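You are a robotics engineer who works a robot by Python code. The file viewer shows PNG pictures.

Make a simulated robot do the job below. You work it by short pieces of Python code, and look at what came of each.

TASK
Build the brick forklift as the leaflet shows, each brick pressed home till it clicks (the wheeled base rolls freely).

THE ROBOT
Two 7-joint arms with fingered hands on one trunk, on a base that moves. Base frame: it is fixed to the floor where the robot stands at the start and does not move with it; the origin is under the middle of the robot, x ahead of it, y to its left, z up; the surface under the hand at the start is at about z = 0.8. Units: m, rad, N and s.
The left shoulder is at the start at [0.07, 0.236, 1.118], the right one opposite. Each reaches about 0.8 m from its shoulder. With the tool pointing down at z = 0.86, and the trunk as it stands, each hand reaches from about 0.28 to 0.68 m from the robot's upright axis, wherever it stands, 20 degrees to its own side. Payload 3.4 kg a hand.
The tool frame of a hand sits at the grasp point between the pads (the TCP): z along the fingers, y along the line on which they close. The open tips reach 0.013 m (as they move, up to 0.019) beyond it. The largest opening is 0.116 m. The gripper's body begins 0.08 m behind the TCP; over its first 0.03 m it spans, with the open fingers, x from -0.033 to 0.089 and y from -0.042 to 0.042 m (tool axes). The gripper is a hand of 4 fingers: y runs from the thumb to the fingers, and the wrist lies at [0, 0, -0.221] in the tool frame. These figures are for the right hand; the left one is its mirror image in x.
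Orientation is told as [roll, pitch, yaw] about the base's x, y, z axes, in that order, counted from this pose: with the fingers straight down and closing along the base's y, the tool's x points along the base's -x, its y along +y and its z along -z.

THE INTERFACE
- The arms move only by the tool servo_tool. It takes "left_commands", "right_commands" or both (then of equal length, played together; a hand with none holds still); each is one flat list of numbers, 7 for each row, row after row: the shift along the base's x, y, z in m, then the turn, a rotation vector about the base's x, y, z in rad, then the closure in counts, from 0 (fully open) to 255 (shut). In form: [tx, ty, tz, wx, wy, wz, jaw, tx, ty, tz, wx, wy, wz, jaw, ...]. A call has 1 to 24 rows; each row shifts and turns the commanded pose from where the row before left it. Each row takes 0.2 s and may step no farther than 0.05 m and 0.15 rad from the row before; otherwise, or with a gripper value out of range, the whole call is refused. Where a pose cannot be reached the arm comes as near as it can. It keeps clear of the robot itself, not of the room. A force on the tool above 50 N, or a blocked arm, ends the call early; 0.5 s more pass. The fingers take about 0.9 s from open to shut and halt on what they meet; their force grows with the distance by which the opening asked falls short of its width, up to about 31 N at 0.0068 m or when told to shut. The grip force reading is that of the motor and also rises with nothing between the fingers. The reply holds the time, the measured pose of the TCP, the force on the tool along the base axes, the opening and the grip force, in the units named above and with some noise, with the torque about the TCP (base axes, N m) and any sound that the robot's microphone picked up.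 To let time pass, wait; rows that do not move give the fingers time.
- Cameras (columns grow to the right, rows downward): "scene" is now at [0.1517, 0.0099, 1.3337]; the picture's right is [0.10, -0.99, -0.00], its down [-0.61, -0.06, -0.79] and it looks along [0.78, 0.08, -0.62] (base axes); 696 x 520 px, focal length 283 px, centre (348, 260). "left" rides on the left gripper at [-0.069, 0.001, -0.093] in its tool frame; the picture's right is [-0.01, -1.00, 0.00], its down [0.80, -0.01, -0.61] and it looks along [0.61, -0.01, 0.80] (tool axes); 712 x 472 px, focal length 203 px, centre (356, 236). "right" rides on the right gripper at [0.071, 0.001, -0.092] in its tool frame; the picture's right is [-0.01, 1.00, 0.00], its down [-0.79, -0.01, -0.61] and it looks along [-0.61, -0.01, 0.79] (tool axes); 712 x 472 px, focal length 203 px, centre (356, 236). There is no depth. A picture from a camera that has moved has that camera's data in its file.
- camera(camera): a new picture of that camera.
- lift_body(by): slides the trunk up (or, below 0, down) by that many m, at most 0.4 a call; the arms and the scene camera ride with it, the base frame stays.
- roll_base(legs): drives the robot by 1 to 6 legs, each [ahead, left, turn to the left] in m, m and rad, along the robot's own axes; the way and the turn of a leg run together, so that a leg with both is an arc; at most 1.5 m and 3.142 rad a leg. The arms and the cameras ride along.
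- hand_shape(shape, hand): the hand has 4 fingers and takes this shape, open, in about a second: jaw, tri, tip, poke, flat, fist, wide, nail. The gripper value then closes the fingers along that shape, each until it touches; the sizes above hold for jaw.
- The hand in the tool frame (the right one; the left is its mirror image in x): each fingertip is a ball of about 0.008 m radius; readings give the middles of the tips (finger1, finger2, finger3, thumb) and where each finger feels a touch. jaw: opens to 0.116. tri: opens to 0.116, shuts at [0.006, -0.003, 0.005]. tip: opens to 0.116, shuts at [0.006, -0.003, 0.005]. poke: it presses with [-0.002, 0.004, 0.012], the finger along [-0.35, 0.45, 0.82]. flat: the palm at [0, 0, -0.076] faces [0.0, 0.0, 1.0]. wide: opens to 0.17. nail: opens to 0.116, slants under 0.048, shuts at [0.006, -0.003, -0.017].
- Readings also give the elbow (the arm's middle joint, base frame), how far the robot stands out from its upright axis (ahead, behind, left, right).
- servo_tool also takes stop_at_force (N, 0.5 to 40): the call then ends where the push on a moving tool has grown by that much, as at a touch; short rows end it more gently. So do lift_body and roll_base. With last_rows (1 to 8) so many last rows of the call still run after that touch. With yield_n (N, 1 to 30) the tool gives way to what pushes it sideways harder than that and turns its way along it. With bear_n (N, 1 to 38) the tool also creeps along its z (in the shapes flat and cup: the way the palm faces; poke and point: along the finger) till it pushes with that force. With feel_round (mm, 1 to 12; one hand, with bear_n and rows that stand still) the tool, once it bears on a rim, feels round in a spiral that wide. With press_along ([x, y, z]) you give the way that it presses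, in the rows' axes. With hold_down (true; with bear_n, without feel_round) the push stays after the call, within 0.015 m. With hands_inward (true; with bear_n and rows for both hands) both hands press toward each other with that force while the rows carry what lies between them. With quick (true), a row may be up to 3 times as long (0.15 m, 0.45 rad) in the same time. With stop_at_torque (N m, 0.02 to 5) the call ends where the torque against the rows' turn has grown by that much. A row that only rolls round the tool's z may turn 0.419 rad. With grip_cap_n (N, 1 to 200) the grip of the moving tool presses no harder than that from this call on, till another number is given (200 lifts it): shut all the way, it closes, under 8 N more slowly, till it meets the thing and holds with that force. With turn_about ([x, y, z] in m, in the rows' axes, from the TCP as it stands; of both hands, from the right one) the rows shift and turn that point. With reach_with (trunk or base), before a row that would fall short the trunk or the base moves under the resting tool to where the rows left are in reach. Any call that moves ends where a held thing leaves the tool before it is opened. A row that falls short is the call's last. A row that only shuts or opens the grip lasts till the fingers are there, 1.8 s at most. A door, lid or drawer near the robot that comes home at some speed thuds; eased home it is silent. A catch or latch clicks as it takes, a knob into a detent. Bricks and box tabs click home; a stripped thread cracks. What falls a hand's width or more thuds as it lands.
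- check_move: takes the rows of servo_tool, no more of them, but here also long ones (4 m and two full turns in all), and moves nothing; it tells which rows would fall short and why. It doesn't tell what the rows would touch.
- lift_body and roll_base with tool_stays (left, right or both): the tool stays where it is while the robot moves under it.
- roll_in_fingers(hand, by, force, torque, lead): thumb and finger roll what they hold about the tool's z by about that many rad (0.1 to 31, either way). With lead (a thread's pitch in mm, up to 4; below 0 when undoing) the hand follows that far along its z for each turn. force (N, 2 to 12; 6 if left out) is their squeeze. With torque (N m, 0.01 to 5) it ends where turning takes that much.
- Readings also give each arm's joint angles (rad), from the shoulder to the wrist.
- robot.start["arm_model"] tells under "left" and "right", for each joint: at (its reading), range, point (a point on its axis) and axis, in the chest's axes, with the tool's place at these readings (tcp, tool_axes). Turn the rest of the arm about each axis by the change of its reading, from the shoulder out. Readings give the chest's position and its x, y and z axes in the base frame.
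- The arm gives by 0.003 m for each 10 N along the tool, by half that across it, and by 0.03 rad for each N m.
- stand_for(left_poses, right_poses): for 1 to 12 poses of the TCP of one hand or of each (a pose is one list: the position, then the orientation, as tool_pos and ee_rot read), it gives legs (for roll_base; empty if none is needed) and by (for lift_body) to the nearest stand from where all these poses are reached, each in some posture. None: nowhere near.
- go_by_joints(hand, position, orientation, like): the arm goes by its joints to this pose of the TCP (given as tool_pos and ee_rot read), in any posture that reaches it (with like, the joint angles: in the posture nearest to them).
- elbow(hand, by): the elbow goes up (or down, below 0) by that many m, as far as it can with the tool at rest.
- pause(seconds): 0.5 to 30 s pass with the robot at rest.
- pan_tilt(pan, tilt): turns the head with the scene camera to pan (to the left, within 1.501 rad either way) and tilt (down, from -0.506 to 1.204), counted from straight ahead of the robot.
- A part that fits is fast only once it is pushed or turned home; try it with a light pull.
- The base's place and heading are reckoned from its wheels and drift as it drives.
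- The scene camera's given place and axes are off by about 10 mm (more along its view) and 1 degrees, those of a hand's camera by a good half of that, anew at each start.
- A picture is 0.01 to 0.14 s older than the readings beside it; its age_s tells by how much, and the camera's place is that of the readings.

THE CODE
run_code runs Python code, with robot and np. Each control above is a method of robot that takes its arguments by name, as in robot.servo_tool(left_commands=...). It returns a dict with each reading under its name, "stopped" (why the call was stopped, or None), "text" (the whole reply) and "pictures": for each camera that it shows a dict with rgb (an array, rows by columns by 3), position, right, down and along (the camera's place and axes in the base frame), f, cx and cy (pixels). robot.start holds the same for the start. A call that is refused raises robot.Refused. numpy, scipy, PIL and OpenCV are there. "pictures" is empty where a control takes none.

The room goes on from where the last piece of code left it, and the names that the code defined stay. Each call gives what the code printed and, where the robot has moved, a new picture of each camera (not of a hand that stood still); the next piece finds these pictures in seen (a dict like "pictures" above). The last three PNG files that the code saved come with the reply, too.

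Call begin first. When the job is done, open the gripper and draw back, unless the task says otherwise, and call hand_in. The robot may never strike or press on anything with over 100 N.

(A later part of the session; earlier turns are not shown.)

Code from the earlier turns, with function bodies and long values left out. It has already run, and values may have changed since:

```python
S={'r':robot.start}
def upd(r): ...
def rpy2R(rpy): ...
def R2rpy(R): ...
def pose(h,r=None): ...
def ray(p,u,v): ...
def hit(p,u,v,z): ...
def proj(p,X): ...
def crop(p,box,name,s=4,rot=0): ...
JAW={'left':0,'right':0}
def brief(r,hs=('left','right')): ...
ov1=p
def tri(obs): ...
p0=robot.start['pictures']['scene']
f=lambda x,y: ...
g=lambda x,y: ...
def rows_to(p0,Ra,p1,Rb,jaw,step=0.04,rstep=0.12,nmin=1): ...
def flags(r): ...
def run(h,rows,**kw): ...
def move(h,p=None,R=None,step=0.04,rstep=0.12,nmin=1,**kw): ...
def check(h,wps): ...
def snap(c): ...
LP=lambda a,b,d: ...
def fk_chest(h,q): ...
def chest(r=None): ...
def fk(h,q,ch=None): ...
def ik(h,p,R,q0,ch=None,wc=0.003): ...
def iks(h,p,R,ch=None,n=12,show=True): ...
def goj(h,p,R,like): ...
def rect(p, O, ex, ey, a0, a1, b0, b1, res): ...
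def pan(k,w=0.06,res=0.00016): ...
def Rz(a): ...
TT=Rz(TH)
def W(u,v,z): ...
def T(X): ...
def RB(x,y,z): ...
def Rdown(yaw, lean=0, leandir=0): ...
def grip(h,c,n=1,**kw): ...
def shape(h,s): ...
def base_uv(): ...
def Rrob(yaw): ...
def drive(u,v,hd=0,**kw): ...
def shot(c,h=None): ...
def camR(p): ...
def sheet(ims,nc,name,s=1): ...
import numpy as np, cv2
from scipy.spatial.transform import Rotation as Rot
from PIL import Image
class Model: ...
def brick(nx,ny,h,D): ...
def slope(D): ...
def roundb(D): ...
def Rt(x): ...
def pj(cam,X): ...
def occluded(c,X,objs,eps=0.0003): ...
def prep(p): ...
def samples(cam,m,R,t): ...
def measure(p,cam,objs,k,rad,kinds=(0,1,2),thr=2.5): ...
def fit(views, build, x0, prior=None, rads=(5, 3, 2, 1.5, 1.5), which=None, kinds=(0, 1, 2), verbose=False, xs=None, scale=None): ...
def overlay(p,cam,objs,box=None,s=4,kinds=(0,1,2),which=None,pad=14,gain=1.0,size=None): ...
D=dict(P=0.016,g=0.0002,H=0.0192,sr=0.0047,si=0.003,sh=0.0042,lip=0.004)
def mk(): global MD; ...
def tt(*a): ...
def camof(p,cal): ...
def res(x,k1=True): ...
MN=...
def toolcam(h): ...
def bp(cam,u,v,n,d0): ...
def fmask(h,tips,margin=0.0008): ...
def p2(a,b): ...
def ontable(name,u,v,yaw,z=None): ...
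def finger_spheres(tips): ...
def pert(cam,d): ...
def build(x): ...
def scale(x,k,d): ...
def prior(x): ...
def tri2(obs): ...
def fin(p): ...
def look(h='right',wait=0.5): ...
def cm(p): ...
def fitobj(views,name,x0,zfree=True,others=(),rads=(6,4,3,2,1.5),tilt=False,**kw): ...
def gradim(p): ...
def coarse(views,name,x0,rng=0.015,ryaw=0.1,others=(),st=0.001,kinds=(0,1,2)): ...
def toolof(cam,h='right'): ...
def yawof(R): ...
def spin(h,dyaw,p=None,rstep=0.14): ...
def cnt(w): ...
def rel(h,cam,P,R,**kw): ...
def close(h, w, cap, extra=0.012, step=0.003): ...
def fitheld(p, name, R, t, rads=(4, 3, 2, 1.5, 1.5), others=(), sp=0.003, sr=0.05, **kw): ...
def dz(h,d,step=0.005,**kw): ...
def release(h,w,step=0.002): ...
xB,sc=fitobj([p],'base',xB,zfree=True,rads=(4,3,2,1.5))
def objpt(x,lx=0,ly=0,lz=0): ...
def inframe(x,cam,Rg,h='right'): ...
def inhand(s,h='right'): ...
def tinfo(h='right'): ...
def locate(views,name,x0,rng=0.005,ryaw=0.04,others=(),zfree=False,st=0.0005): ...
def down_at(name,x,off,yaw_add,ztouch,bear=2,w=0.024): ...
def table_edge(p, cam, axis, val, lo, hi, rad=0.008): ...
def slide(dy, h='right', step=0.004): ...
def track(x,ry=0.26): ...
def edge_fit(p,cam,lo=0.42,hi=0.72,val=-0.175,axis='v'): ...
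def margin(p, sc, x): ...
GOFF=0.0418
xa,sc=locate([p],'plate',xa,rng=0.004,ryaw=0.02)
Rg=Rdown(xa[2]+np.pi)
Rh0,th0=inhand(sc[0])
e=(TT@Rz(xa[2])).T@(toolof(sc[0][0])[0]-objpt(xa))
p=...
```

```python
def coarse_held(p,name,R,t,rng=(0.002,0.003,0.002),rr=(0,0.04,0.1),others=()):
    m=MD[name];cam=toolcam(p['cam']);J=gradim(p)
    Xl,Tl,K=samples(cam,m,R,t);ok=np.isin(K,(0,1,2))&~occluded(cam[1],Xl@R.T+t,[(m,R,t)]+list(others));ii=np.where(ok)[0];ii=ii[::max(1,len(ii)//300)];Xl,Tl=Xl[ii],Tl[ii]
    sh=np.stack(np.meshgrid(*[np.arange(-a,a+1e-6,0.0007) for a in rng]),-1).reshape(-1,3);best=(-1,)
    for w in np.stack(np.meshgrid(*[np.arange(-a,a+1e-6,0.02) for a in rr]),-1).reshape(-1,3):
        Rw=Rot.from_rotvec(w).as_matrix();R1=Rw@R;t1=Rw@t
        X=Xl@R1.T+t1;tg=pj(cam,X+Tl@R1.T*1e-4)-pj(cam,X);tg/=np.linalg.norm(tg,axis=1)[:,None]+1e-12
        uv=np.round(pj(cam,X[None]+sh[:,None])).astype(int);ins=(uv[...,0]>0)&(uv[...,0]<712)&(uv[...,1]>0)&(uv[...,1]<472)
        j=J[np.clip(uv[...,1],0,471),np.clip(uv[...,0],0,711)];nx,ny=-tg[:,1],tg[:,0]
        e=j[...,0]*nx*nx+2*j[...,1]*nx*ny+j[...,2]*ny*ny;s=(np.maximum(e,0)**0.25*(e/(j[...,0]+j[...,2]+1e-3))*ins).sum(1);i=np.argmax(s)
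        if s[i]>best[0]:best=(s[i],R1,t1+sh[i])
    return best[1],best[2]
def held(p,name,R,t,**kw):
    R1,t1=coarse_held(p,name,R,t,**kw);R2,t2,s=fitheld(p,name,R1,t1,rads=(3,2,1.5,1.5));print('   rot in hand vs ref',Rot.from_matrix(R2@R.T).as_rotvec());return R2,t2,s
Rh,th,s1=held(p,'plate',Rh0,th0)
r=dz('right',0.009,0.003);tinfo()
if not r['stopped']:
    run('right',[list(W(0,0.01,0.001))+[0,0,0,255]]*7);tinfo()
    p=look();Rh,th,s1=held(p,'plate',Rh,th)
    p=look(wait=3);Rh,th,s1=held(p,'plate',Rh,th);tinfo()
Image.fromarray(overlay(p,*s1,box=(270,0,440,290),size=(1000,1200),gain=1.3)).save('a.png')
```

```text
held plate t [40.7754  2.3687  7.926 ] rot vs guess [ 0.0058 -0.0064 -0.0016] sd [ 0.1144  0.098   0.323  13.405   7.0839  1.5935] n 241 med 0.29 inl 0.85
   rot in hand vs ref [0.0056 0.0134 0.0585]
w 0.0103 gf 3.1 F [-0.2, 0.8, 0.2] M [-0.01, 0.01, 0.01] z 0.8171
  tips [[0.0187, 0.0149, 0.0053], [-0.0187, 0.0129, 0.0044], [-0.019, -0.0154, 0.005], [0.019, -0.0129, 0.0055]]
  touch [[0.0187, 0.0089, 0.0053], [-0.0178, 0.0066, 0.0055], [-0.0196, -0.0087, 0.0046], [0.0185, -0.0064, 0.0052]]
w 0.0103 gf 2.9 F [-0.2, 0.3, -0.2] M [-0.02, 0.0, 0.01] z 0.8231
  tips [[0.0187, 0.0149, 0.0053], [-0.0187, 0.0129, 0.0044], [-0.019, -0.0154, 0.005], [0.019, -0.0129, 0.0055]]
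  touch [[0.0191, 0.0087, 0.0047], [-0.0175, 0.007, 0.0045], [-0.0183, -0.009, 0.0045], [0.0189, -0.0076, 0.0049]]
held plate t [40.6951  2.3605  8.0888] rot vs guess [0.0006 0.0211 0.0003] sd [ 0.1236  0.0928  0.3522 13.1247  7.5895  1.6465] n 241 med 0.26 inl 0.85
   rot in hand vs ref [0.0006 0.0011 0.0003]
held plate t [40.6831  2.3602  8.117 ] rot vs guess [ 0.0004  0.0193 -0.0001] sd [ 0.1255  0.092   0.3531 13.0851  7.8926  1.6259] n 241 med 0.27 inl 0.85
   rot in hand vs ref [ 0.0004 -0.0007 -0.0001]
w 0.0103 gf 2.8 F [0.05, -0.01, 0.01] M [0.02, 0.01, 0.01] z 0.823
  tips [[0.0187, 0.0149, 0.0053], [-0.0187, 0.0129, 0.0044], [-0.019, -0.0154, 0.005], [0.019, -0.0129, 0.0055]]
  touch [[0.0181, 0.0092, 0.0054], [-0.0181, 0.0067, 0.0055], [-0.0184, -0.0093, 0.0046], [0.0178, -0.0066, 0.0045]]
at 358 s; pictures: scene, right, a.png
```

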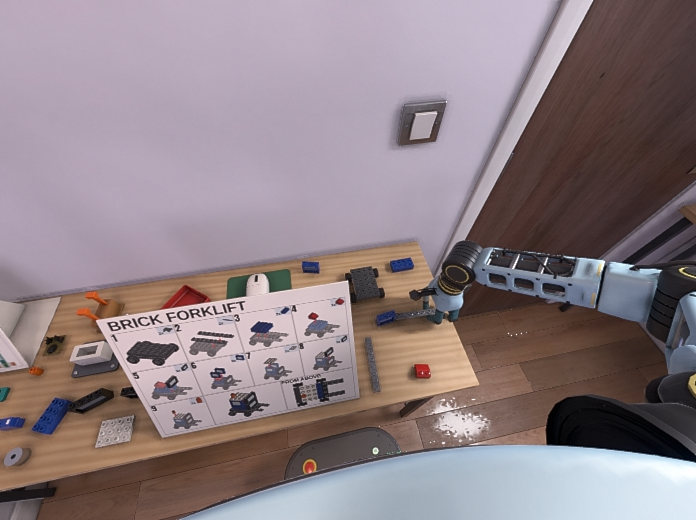

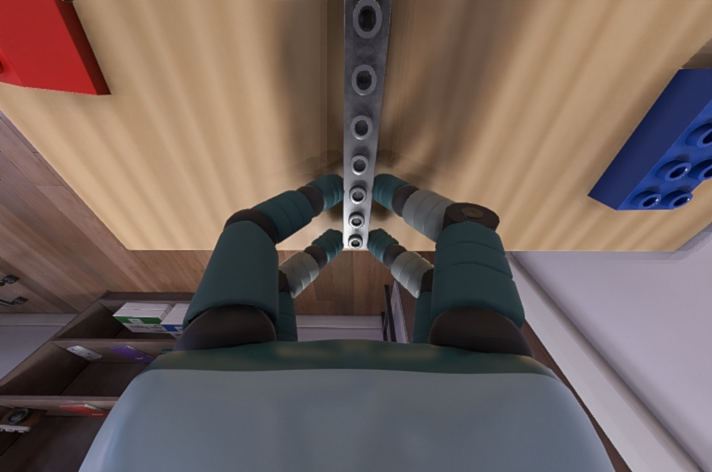

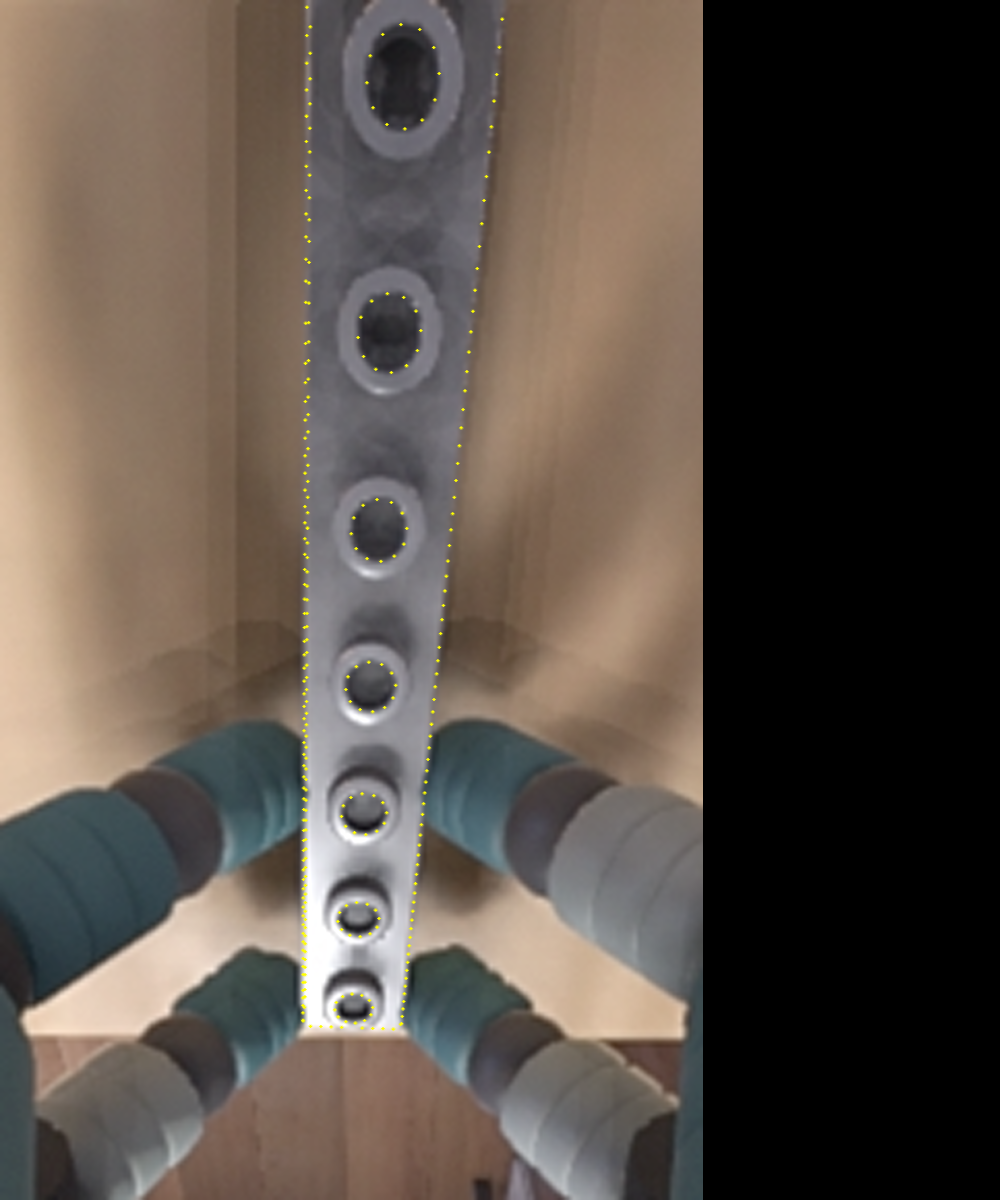

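```python
P_=D['P'];HP=D['H']/3
DECK=0.0096
def LOC(i,j,z): return np.array([(i-2.5)*P_,(j-1.5)*P_,DECK+z])
ASM=[('base',np.zeros(3),0.0)]
def asm_objs(R,t,asm=None): return [(MD[n],R@Rz(y),t+R@l) for n,l,y in (asm or ASM)]
def xRt(x): return TT@Rot.from_rotvec([x[4],x[5],0] if len(x)>4 else [0,0,0]).as_matrix()@Rz(x[2]),W(x[0],x[1],x[3])
ZB=0.8211
def merged(asm):
    m=Model();m.X=[];m.Tn=[];m.K=[]
    for n,l,y in asm:
        a=MD[n];R=Rz(y);m.X.append(a.X@R.T+l);m.Tn.append(a.Tn@R.T);m.K.append(a.K)
        for eq,c,r in a.hulls:
            nn=eq[:,:3]@R.T;m.hulls.append((np.c_[nn,eq[:,3]-nn@l],R@c+l,r))
    m.X=np.vstack(m.X);m.Tn=np.vstack(m.Tn);m.K=np.concatenate(m.K);return m
MD['asm']=merged(ASM)
def fit_asm(p,x0,occ=(),rng=0.004,ryaw=0.02,stilt=0.0015,sz=0.0007,quiet=False):
    cam=cm(p);x0=np.r_[x0[:3],ZB]
    if rng: x0=coarse([p],'asm',x0,rng=rng,ryaw=ryaw,others=occ,st=0.0005)
    def build(x): return [(cam,[(MD['asm'],*xRt(x))]+list(occ))]
    x,info=fit([p],build,np.r_[x0,0,0],lambda x:np.r_[(x[3]-ZB)/sz,x[4:6]/stilt]*1.5,rads=(3,2,1.5,1.5),which=[0])
    if not quiet: print('asm',x,'n %d med %.2f inl %.2f'%(info['n'],info['med'],info['inl']))
    return x,build(x)[0],info
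G={}
def gap(p,refit=True,**kw):
    # error of the held part against its seat, in the model's frame
    h=p['cam'];cam=cm(p);tp,tR=toolof(cam,h)
    if refit:
        tc=toolcam(h);R,t=xRt(G['x']);G['Rh'],G['th'],_=fitheld(p,G['name'],G['Rh0'],G['th0'],rads=(2,1.5,1.5),sp=0.001,sr=0.01,others=[(MD['asm'],tR.T@R,tR.T@(t-tp))])
    o=(MD[G['name']],tR@G['Rh'],tp+tR@G['th'])
    x,s,info=fit_asm(p,G['x'],occ=[o],**kw);G['x']=x;R,t=xRt(x)
    e=R.T@(o[2]-t)-G['loc'];w=Rot.from_matrix(R.T@o[1]@Rz(G['yaw']).T).as_rotvec()
    print('  GAP mm',np.round(e*1000,2),'rot',np.round(w,4));G.update(cam=cam,scene=s,e=e,w=w,p=p,h=h);return e,w
def toward(hgt,off=(0,0),wt=(0,0,0),**kw):
    R,t=xRt(G['x']);Rt_=R@Rot.from_rotvec(wt).as_matrix()@Rz(G['yaw'])@G['Rh'].T;Pt=t+R@(G['loc']+[off[0],off[1],hgt])-Rt_@G['th']
    return rel(G['h'],G['cam'],Pt,Rt_,**kw)
def show(name='a.png',**kw):
    Image.fromarray(overlay(G['p'],*G['scene'],**{**dict(size=(1300,1100),gain=1.4,pad=25),**kw})).save(name)
dz('right',0.06,0.008)
move('right',W(0.64,-0.06,0.885),step=0.015);spin('right',np.pi/2+0.06,rstep=0.08)
G.update(name='plate',Rh=Rh,th=th,Rh0=Rh,th0=th,loc=LOC(4.5,0,0),yaw=np.pi,x=np.r_[xB[:4],0,0],h='right')
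G['cam']=cm(look());toward(0.03,step=0.012)
gap(look(),rng=0.006);show()
```

```text
held plate t [40.8309  2.0343  8.3137] rot vs guess [ 0.0027 -0.0106 -0.0125] sd [0.0946 0.0664 0.2649 7.9941 5.7614 1.51  ] n 244 med 0.28 inl 0.87
asm [ 0.6832  0.0279 -0.0055  0.8219  0.0001 -0.0001] n 238 med 0.22 inl 0.90
  GAP mm [ 1.26  2.13 30.69] rot [-0.0041 -0.0164  0.0162]
at 371 s; pictures: scene, right, a.png
```

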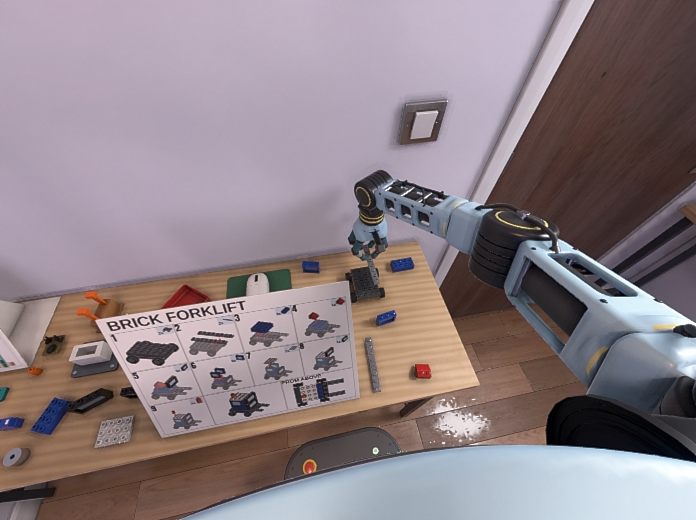

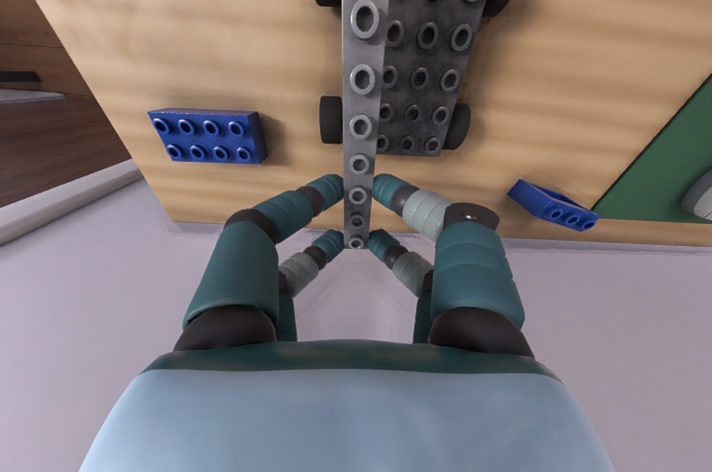

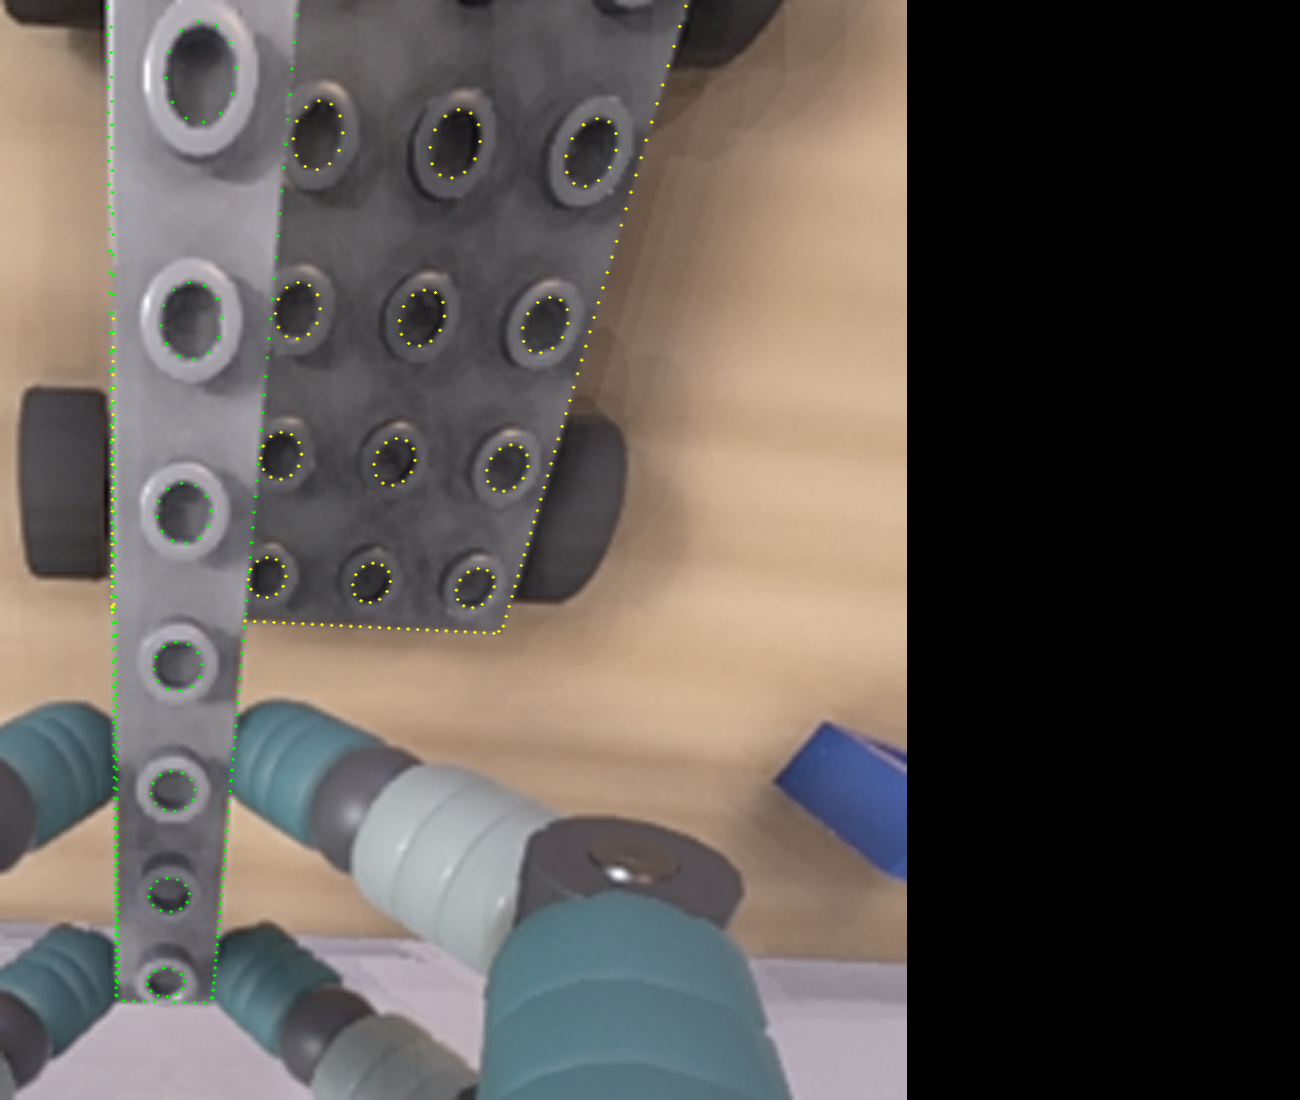

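```python
X,e=tri([(p0,(518,131)),(ov1,(545,209)),(seen['scene'],(422,123))]);print('switch',T(X),e,'tcp',T(pose('right')[0]),S['r']['right_joint angles'])
G['Rh0'],G['th0']=G['Rh'],G['th']
toward(0.012,step=0.005,stop_at_force=3);gap(look())
for i in range(3):
    toward(0.0072,step=0.002,stop_at_force=3);e,w=gap(look())
    if np.abs(e[:2]).max()<0.0003 and abs(w[2])<0.005:break
tinfo();show()
```

```text
switch [ 0.81   -0.0967  1.1945] [array([ 1.1, -1.4]), array([0.5, 1.5]), array([-2.,  0.])] tcp [0.7586 0.0045 0.8709] [1.131, 0.267, -1.442, 0.757, 1.262, -1.248, -1.117]
held plate t [40.7957  2.0182  8.4465] rot vs guess [ 0.0022 -0.0058 -0.0003] sd [0.0911 0.0658 0.2539 7.9742 5.4119 1.4705] n 243 med 0.25 inl 0.89
asm [ 0.6827  0.0272 -0.0054  0.8212  0.     -0.0001] n 211 med 0.27 inl 0.88
  GAP mm [ 0.02 -0.5  12.07] rot [-0.002  -0.0007 -0.0007]
held plate t [40.7949  2.0163  8.4518] rot vs guess [ 0.0022 -0.0058 -0.0003] sd [0.0908 0.0658 0.2535 7.9919 5.4169 1.4737] n 243 med 0.25 inl 0.88
asm [ 0.6827  0.0275 -0.0075  0.8213  0.     -0.0001] n 208 med 0.24 inl 0.87
  GAP mm [-0.76 -0.73  8.22] rot [-0.0025 -0.0025 -0.0002]
held plate t [40.8294  2.0978  8.1379] rot vs guess [0.0046 0.0006 0.0096] sd [0.0859 0.0666 0.2486 8.0648 5.3846 1.5032] n 241 med 0.22 inl 0.81
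asm [ 0.6834  0.0272 -0.0053  0.8213  0.0001 -0.0001] n 202 med 0.23 inl 0.88
  GAP mm [-0.75 -0.43  7.94] rot [ 0.0017  0.0044 -0.0103]
held plate t [40.8276  2.094   8.11  ] rot vs guess [0.0048 0.0009 0.0097] sd [0.0845 0.0666 0.2455 8.068  5.3494 1.5045] n 241 med 0.23 inl 0.80
asm [ 0.6836  0.0264 -0.0068  0.8213  0.     -0.0001] n 243 med 0.27 inl 0.86
  GAP mm [-0.45  0.42  7.05] rot [-0.0003  0.0035 -0.0002]
w 0.0102 gf 3.1 F [0.1, -0.07, 0.01] M [-0.02, 0.02, -0.02] z 0.847
  tips [[0.0187, 0.0149, 0.0053], [-0.0189, 0.0133, 0.0053], [-0.0187, -0.0149, 0.0048], [0.019, -0.0129, 0.0055]]
  touch [[0.0187, 0.0093, 0.005], [-0.0178, 0.0073, 0.0053], [-0.0195, -0.0085, 0.004], [0.018, -0.0074, 0.0046]]
at 378 s; pictures: scene, right, a.png
```

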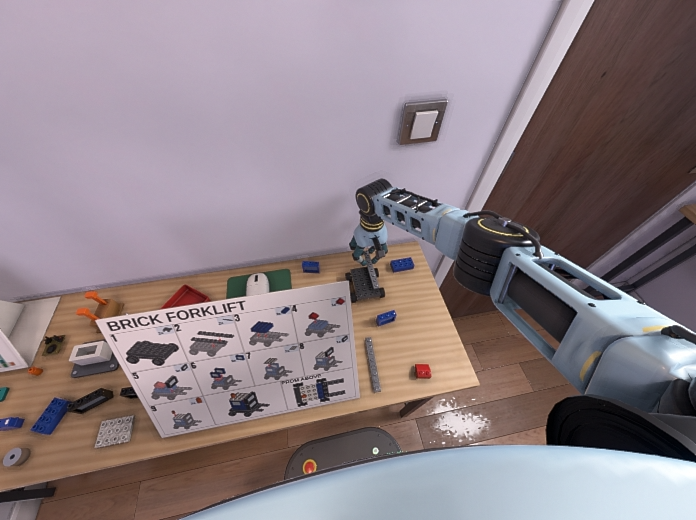

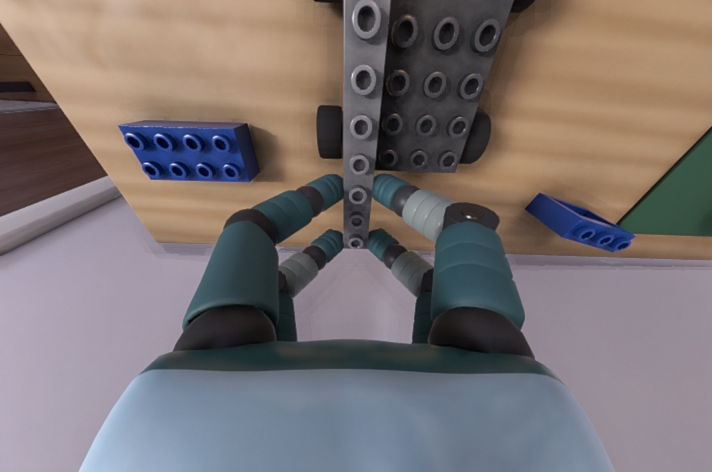

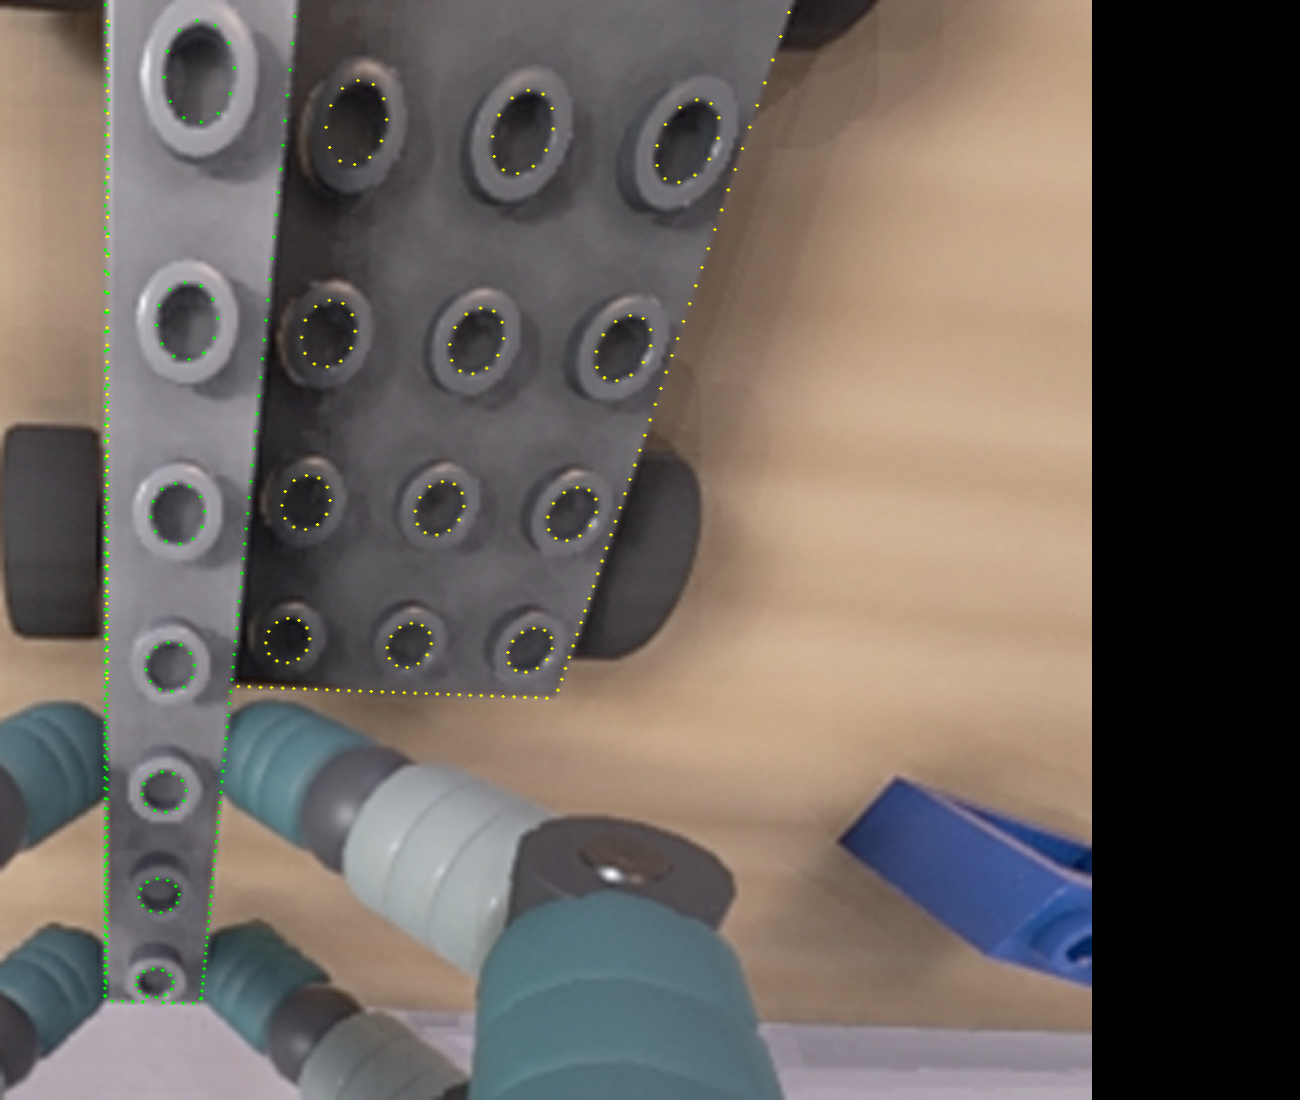

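```python
def stepto(hgt,**kw):
    G['Rh0'],G['th0']=G['Rh'],G['th']
    toward(hgt,step=0.001,stop_at_force=kw.pop('f',3),**kw);e,w=gap(look(G['h']),rng=0.002,ryaw=0);r=S['r'];h=G['h'];print('  F',r[h+'_mean force'],'M',r[h+'_moment']);return e,w
stepto(0.0055);stepto(0.004);stepto(0.0027);tinfo();show()
```

```text
held plate t [40.8289  2.0643  8.1228] rot vs guess [0.0041 0.0002 0.0007] sd [0.0868 0.0655 0.2511 7.9798 5.265  1.4968] n 242 med 0.24 inl 0.86
asm [ 0.6843  0.0273 -0.0055  0.8218  0.0001 -0.0001] n 232 med 0.26 inl 0.82
  GAP mm [0.62 0.2  5.16] rot [-0.0075 -0.0014 -0.0022]
  F [-0.09, 0.37, 0.3] M [-0.01, 0.0, 0.0]
held plate t [40.8341  2.2382  7.9916] rot vs guess [0.0018 0.0037 0.0031] sd [0.0885 0.0651 0.2469 8.0394 5.9348 1.4516] n 241 med 0.25 inl 0.88
asm [ 0.6827  0.0272 -0.0049  0.821   0.     -0.    ] n 206 med 0.21 inl 0.83
  GAP mm [ 0.5  -0.47  3.64] rot [0.0004 0.0019 0.0024]
  F [0.09, -0.05, -0.23] M [-0.01, 0.0, -0.01]
held plate t [40.8393  2.2333  7.6616] rot vs guess [0.0017 0.0057 0.0013] sd [0.0908 0.0649 0.248  8.0263 5.9034 1.469 ] n 240 med 0.24 inl 0.89
asm [ 0.6832  0.0267 -0.004   0.8215  0.     -0.    ] n 243 med 0.25 inl 0.83
  GAP mm [-0.07  0.14  3.1 ] rot [-0.0024  0.0058 -0.0006]
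  F [0.04, 0.18, 0.42] M [-0.02, -0.04, 0.03]
w 0.0102 gf 2.9 F [0.04, 0.18, 0.42] M [-0.02, -0.04, 0.03] z 0.8433
  tips [[0.0187, 0.0149, 0.0053], [-0.0189, 0.0133, 0.0053], [-0.0187, -0.0149, 0.0048], [0.019, -0.0129, 0.0055]]
  touch [[0.019, 0.0083, 0.0053], [-0.0179, 0.0062, 0.0042], [-0.019, -0.0094, 0.0041], [0.0182, -0.0077, 0.0058]]
at 381 s; pictures: scene, right, a.png
```

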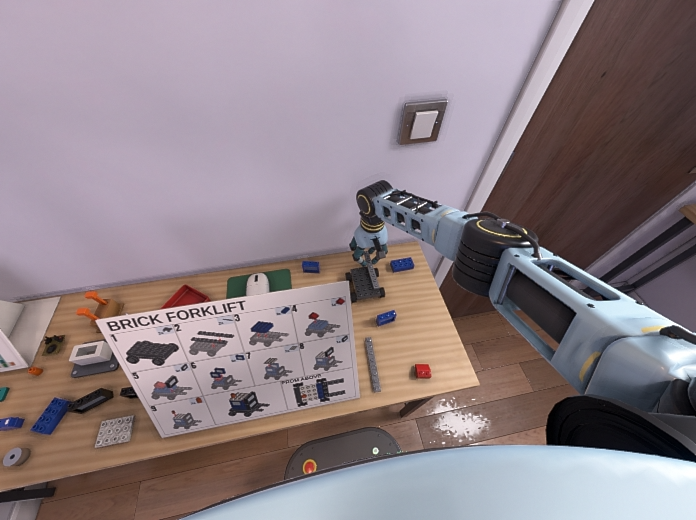

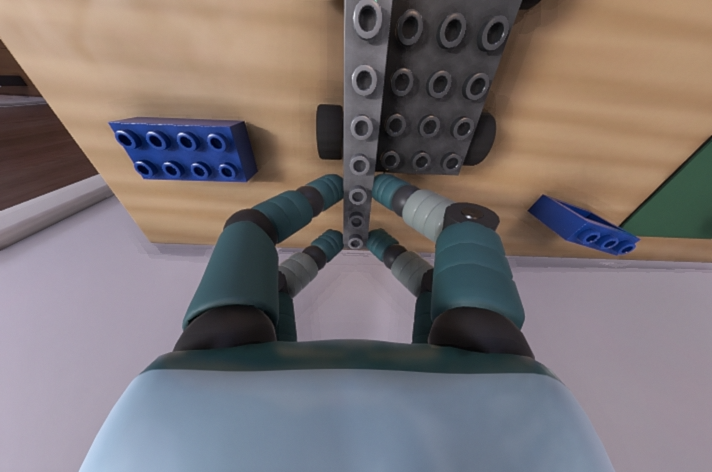

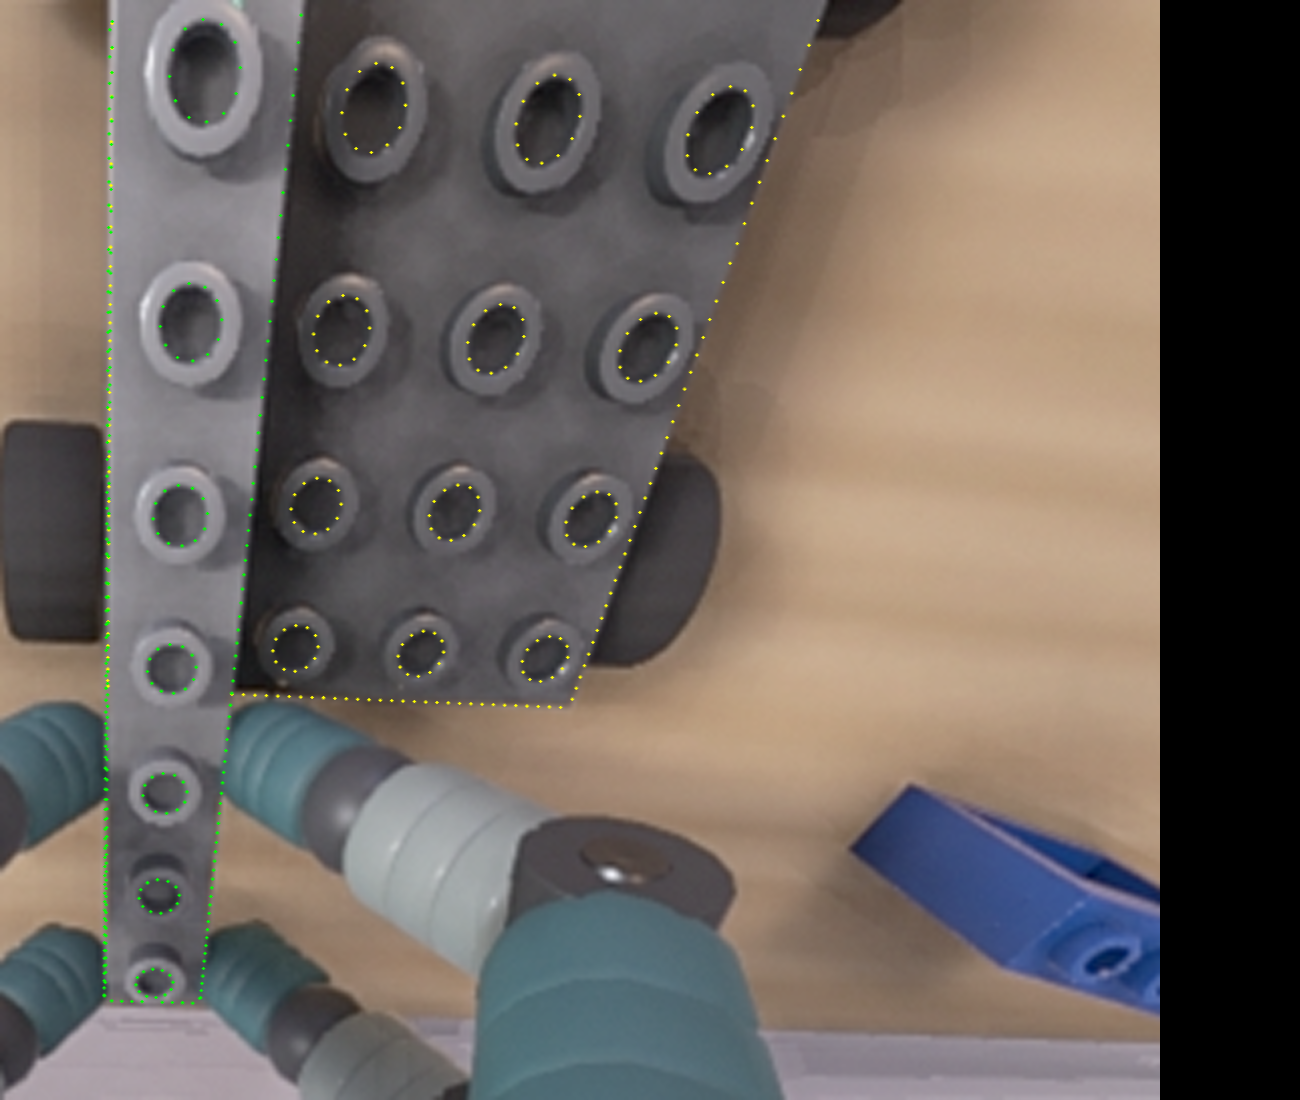

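```python
JAW['right']=cnt(0.010)
release('right',0.024,step=0.0015);dz('right',0.025,0.004)
def placed(p,name,loc,yaw,z0=0.003,rng=0.004,sp=0.002,sr=0.03):
    # pose of a part lying on the model, in the model's frame; joint fit with the model
    cam=cm(p);R,t=xRt(G['x']);o=(MD[name],R@Rz(yaw),t+R@(loc+[0,0,z0]))
    x,s,info=fit_asm(p,G['x'],occ=[o],rng=rng,quiet=True)
    def build(y):
        R,t=xRt(y[:6]);return [(cam,[(MD['asm'],R,t),(MD[name],R@Rot.from_rotvec(y[9:12]).as_matrix()@Rz(yaw),t+R@(loc+y[6:9]))])]
    y,info=fit([p],build,np.r_[x,0,0,z0,0,0,0],lambda y:np.r_[(y[3]-ZB)/0.0007*1.5,y[4:6]/0.0015*1.5,(y[6:9]-[0,0,z0])/sp/2,y[9:]/sr],rads=(4,3,2,1.5,1.5))
    G.update(x=y[:6],cam=cam,scene=build(y)[0],p=p);print('asm',y[:4],'PART mm',np.round(y[6:9]*1000,2),'rot',np.round(y[9:],4),'sd',np.round(info['sd'][6:]*1000,2),'n %d med %.2f inl %.2f'%(info['n'],info['med'],info['inl']));return y[6:]
R,t=xRt(G['x']);move('right',t+R@(LOC(3.0,0,0.05)),Rdown(G['x'][2]),step=0.015)
placed(look(),'plate',G['loc'],np.pi);show()
```

```text
asm [ 0.6832  0.0272 -0.0056  0.8212] PART mm [-0.21 -0.02  3.7 ] rot [ 0.0289  0.0186 -0.0021] sd [ 0.31  0.19  0.56 15.12  7.01  2.87] n 673 med 0.20 inl 0.90
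at 388 s; pictures: scene, right, a.png
```

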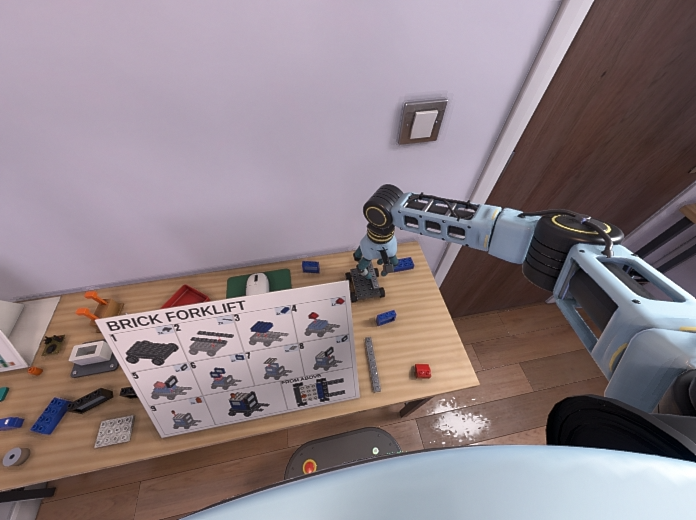

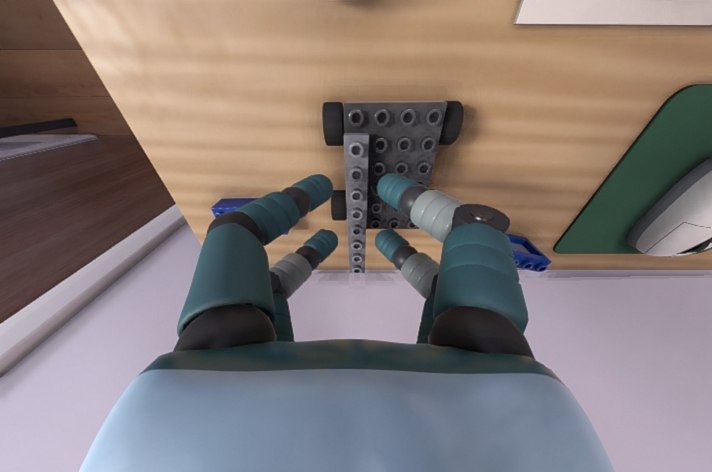

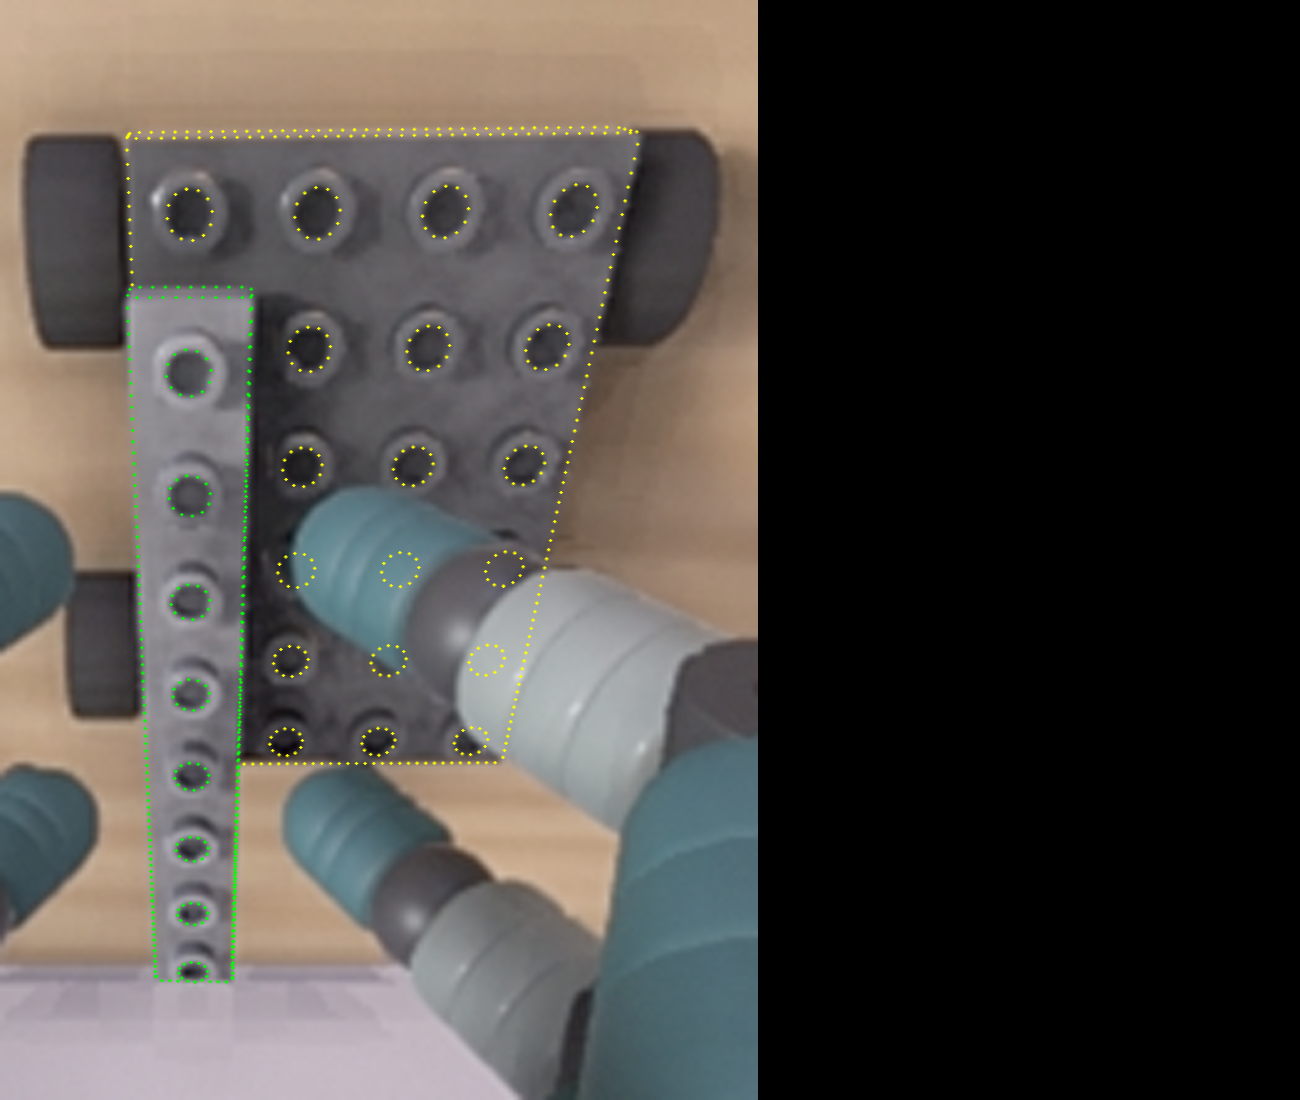

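```python
grip('right',255,5,grip_cap_n=10)
def over(loc,yaw=0,h='right',**kw):
    p=look(h);x,s,info=fit_asm(p,G['x'],occ=kw.pop('occ',lambda x:[])(G['x']),quiet=True);G['x']=x;R,t=xRt(x);tp,tR=toolof(cm(p),h)
    print('tool in model',np.round(1000*(R.T@(tp-t)-loc),2),'asm',x[:4],'inl %.2f'%info['inl']);return rel(h,cm(p),t+R@loc,Rdown(x[2]+yaw),**kw)
def loose(name,loc,yaw,z): 
    return lambda x:[(MD[name],xRt(x)[0]@Rz(yaw),xRt(x)[1]+xRt(x)[0]@(loc+[0,0,z]))]
oc=loose('plate',G['loc'],np.pi,0.0035)
over(LOC(3,0,0.033),occ=oc,step=0.005);over(LOC(3,0,0.0295),occ=oc,step=0.002);over(LOC(3,0,0.029),occ=oc,step=0.002)
def bear(h,f,n=6,**kw):
    r=run(h,[[0,0,0,0,0,0,JAW[h]]]*n,bear_n=f,**kw);print('bear',f,'z',r[h+'_tool_pos'],'F',r.get(h+'_mean force'),r[h+'_wrist_force'],'M',r[h+'_moment'],'w',r[h+'_gripper_width'],{k:v for k,v in r.items() if 'sound' in k or 'hear' in k});return r
r=dz('right',-0.006,0.0007,stop_at_force=2.5);tinfo()
r=bear('right',5);tinfo()
r=bear('right',10);tinfo();print(r['text'])
```

```text
tool in model [-1.72 -0.07 17.21] asm [ 0.6831  0.0272 -0.0076  0.8213] inl 0.79
tool in model [-0.85 -0.06  3.4 ] asm [ 0.6831  0.0276 -0.0049  0.8215] inl 0.83
tool in model [-0.06  0.02  0.45] asm [ 0.6845  0.0269 -0.0071  0.8215] inl 0.80
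  ! stopped in row 6 (right hand): the force on the tool changed by as much as was asked; the commanded pose now lies on the row's line, as far along as the tool got []
w 0.0001 gf 10.3 F [-0.3, -0.5, 1.7] M [-0.01, 0.06, 0.01] z 0.8584
  tips [[0.0192, 0.0054, 0.0052], [-0.0186, 0.0058, 0.0039], [-0.0191, -0.0049, 0.0036], [0.0189, -0.0053, 0.0051]]
  touch None
bear 5 z [0.6786, -0.139, 0.8578] F [-0.3, -0.55, 3.6] [0.9, -0.9, 3.2] M [-0.04, 0.04, -0.01] w 0.0001 {}
w 0.0001 gf 10.2 F [-0.3, -0.55, 3.6] M [-0.04, 0.04, -0.01] z 0.8578
  tips [[0.0192, 0.0054, 0.0052], [-0.0186, 0.0058, 0.0039], [-0.0191, -0.0049, 0.0036], [0.0189, -0.0053, 0.0051]]
  touch None
bear 10 z [0.6784, -0.1389, 0.8572] F [-0.13, -1.58, 8.53] [-0.2, -1.9, 9.9] M [-0.01, 0.05, -0.01] w 0.0001 {}
w 0.0001 gf 10.4 F [-0.13, -1.58, 8.53] M [-0.01, 0.05, -0.01] z 0.8572
  tips [[0.0192, 0.0054, 0.0052], [-0.0186, 0.0058, 0.0039], [-0.0191, -0.0049, 0.0036], [0.0189, -0.0053, 0.0051]]
  touch None
t: 398.0
left_tool_pos: [0.3474, 0.6305, 0.8726]
left_ee_rot: [0.005, -0.002, -2.15]
left_wrist_force: [-0.3, 0.0, 0.7]
left_mean force: [-0.06, -0.18, -0.02]
left_moment: [0.0, -0.01, -0.02]
left_gripper_width: 0.116
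left_finger_force: 0.1
left_shape: jaw
left_fingertips: [[-0.0195, 0.0658, 0.0044], [0.0187, 0.0655, 0.0048], [0.0182, -0.0662, 0.0052], [-0.0189, -0.0657, 0.0053]]
left_joint angles: [0.504, 2.093, -1.995, 2.033, 1.518, -0.126, -0.525]
left_elbow: [0.3059, 0.6034, 1.3975]
right_tool_pos: [0.6784, -0.1389, 0.8572]
right_ee_rot: [-0.007, 0.002, -0.217]
right_wrist_force: [-0.2, -1.9, 9.9]
right_mean force: [-0.13, -1.58, 8.53]
right_moment: [-0.01, 0.05, -0.01]
right_gripper_width: 0.0001
right_finger_force: 10.4
right_shape: jaw
right_fingertips: [[0.0192, 0.0054, 0.0052], [-0.0186, 0.0058, 0.0039], [-0.0191, -0.0049, 0.0036], [0.0189, -0.0053, 0.0051]]
right_joint angles: [1.068, 0.489, -1.497, 1.196, 1.206, -1.264, -0.813]
right_elbow: [0.4184, -0.2627, 1.1808]
right joints allow a turn about the tool's z of: [4.538, -2.094]
trunk travel left (down, up): [-0.809, 0.131]
robot x, y, heading: [0.1991, 0.1312, -0.207]
stands out: [0.573, 0.263, 0.573, 0.405]
chest position: [0.2019, 0.1316, 1.3022]
chest axes: [[0.9784, -0.2069, -0.0004], [0.2069, 0.9784, -0.0012], [0.0006, 0.001, 1.0]]
head pan, tilt: [-0.202, 0.948]
at 398 s; pictures: scene, right
```

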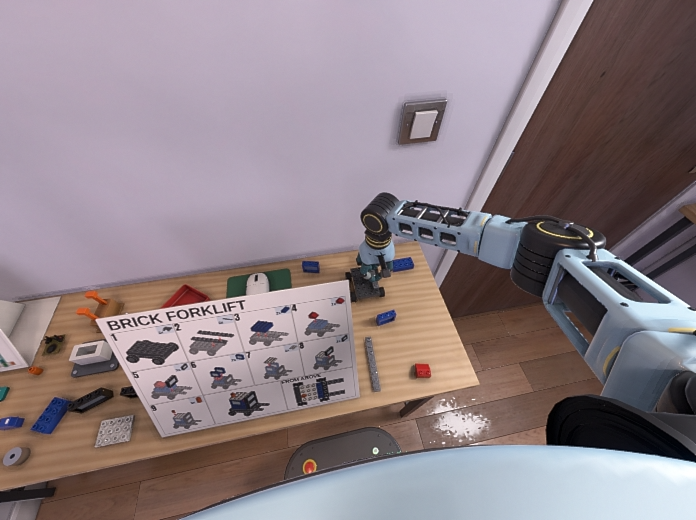

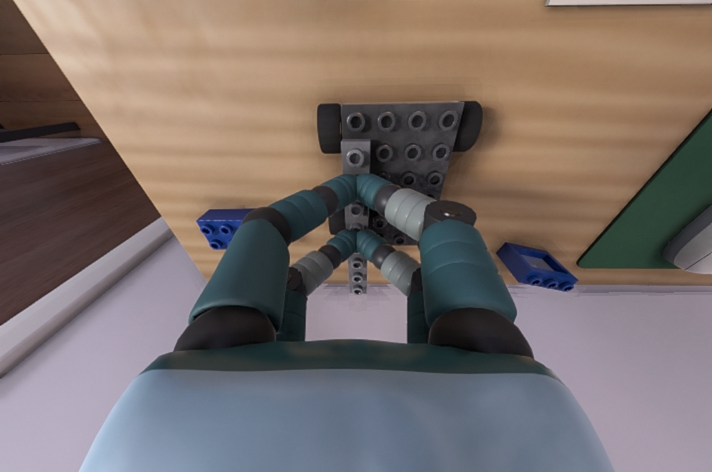

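```python
BASEKEYS=set(S['r'].keys())
def news(r): return {k:v for k,v in r.items() if k not in BASEKEYS and 'touch' not in k}
def bear(h,f,n=6,**kw):
    r=run(h,[[0,0,0,0,0,0,JAW[h]]]*n,bear_n=f,**kw);print('bear',f,'T',T(r[h+'_tool_pos']),'F',r.get(h+'_mean force'),r[h+'_wrist_force'],'M',r[h+'_moment'],'w',r[h+'_gripper_width'],news(r));return r
for f in (14,18,22,26):
    r=bear('right',f)
    if 'click' in r['text']: print(r['text']);break
tinfo()
placed(look(),'plate',G['loc'],np.pi,z0=0.001);show()
```

```text
bear 14 T [0.6935 0.0028 0.8556] F [-0.47, -2.15, 11.76] [-0.3, -2.5, 11.5] M [-0.04, 0.03, -0.01] w 0.0001 {}
bear 18 T [0.6927 0.0023 0.8547] F [-0.26, -2.3, 15.42] [-0.4, -1.5, 16.8] M [-0.05, 0.19, 0.07] w 0.0001 {'heard': 'click'}
t: 401.1
left_tool_pos: [0.346, 0.6309, 0.8723]
left_ee_rot: [0.005, 0.0, -2.15]
left_wrist_force: [-0.3, -0.5, 0.2]
left_mean force: [-0.06, 0.08, 0.07]
left_moment: [-0.02, 0.0, 0.03]
left_gripper_width: 0.116
left_finger_force: 0.0
left_shape: jaw
left_fingertips: [[-0.0195, 0.0658, 0.0044], [0.0187, 0.0655, 0.0048], [0.0182, -0.0662, 0.0052], [-0.0189, -0.0657, 0.0053]]
left_joint angles: [0.504, 2.093, -1.995, 2.035, 1.517, -0.126, -0.524]
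left_elbow: [0.3059, 0.6034, 1.3975]
right_tool_pos: [0.6784, -0.1401, 0.8547]
right_ee_rot: [-0.007, 0.004, -0.216]
right_wrist_force: [-0.4, -1.5, 16.8]
right_mean force: [-0.26, -2.3, 15.42]
right_moment: [-0.05, 0.19, 0.07]
right_gripper_width: 0.0001
right_finger_force: 9.5
right_shape: jaw
right_fingertips: [[0.0192, 0.0054, 0.0052], [-0.0186, 0.0058, 0.0039], [-0.0191, -0.0049, 0.0036], [0.0188, -0.004, 0.0036]]
right_joint angles: [1.063, 0.48, -1.497, 1.178, 1.206, -1.258, -0.824]
right_elbow: [0.4225, -0.2635, 1.1783]
right joints allow a turn about the tool's z of: [4.538, -2.094]
trunk travel left (down, up): [-0.809, 0.131]
robot x, y, heading: [0.1991, 0.1312, -0.207]
stands out: [0.573, 0.263, 0.573, 0.403]
chest position: [0.2022, 0.1316, 1.3019]
chest axes: [[0.9784, -0.2068, 0.0007], [0.2068, 0.9784, -0.0014], [-0.0004, 0.0015, 1.0]]
head pan, tilt: [-0.202, 0.948]
heard: click
w 0.0001 gf 9.5 F [-0.26, -2.3, 15.42] M [-0.05, 0.19, 0.07] z 0.8547
  tips [[0.0192, 0.0054, 0.0052], [-0.0186, 0.0058, 0.0039], [-0.0191, -0.0049, 0.0036], [0.0188, -0.004, 0.0036]]
  touch None
asm [ 0.6833  0.0262 -0.0067  0.8213] PART mm [ 0.43 -0.11 -0.53] rot [ 0.0182 -0.0121 -0.0012] sd [ 0.35  0.23  0.59 18.44  7.81  3.1 ] n 423 med 0.22 inl 0.91
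at 402 s; pictures: scene, right, a.png
```

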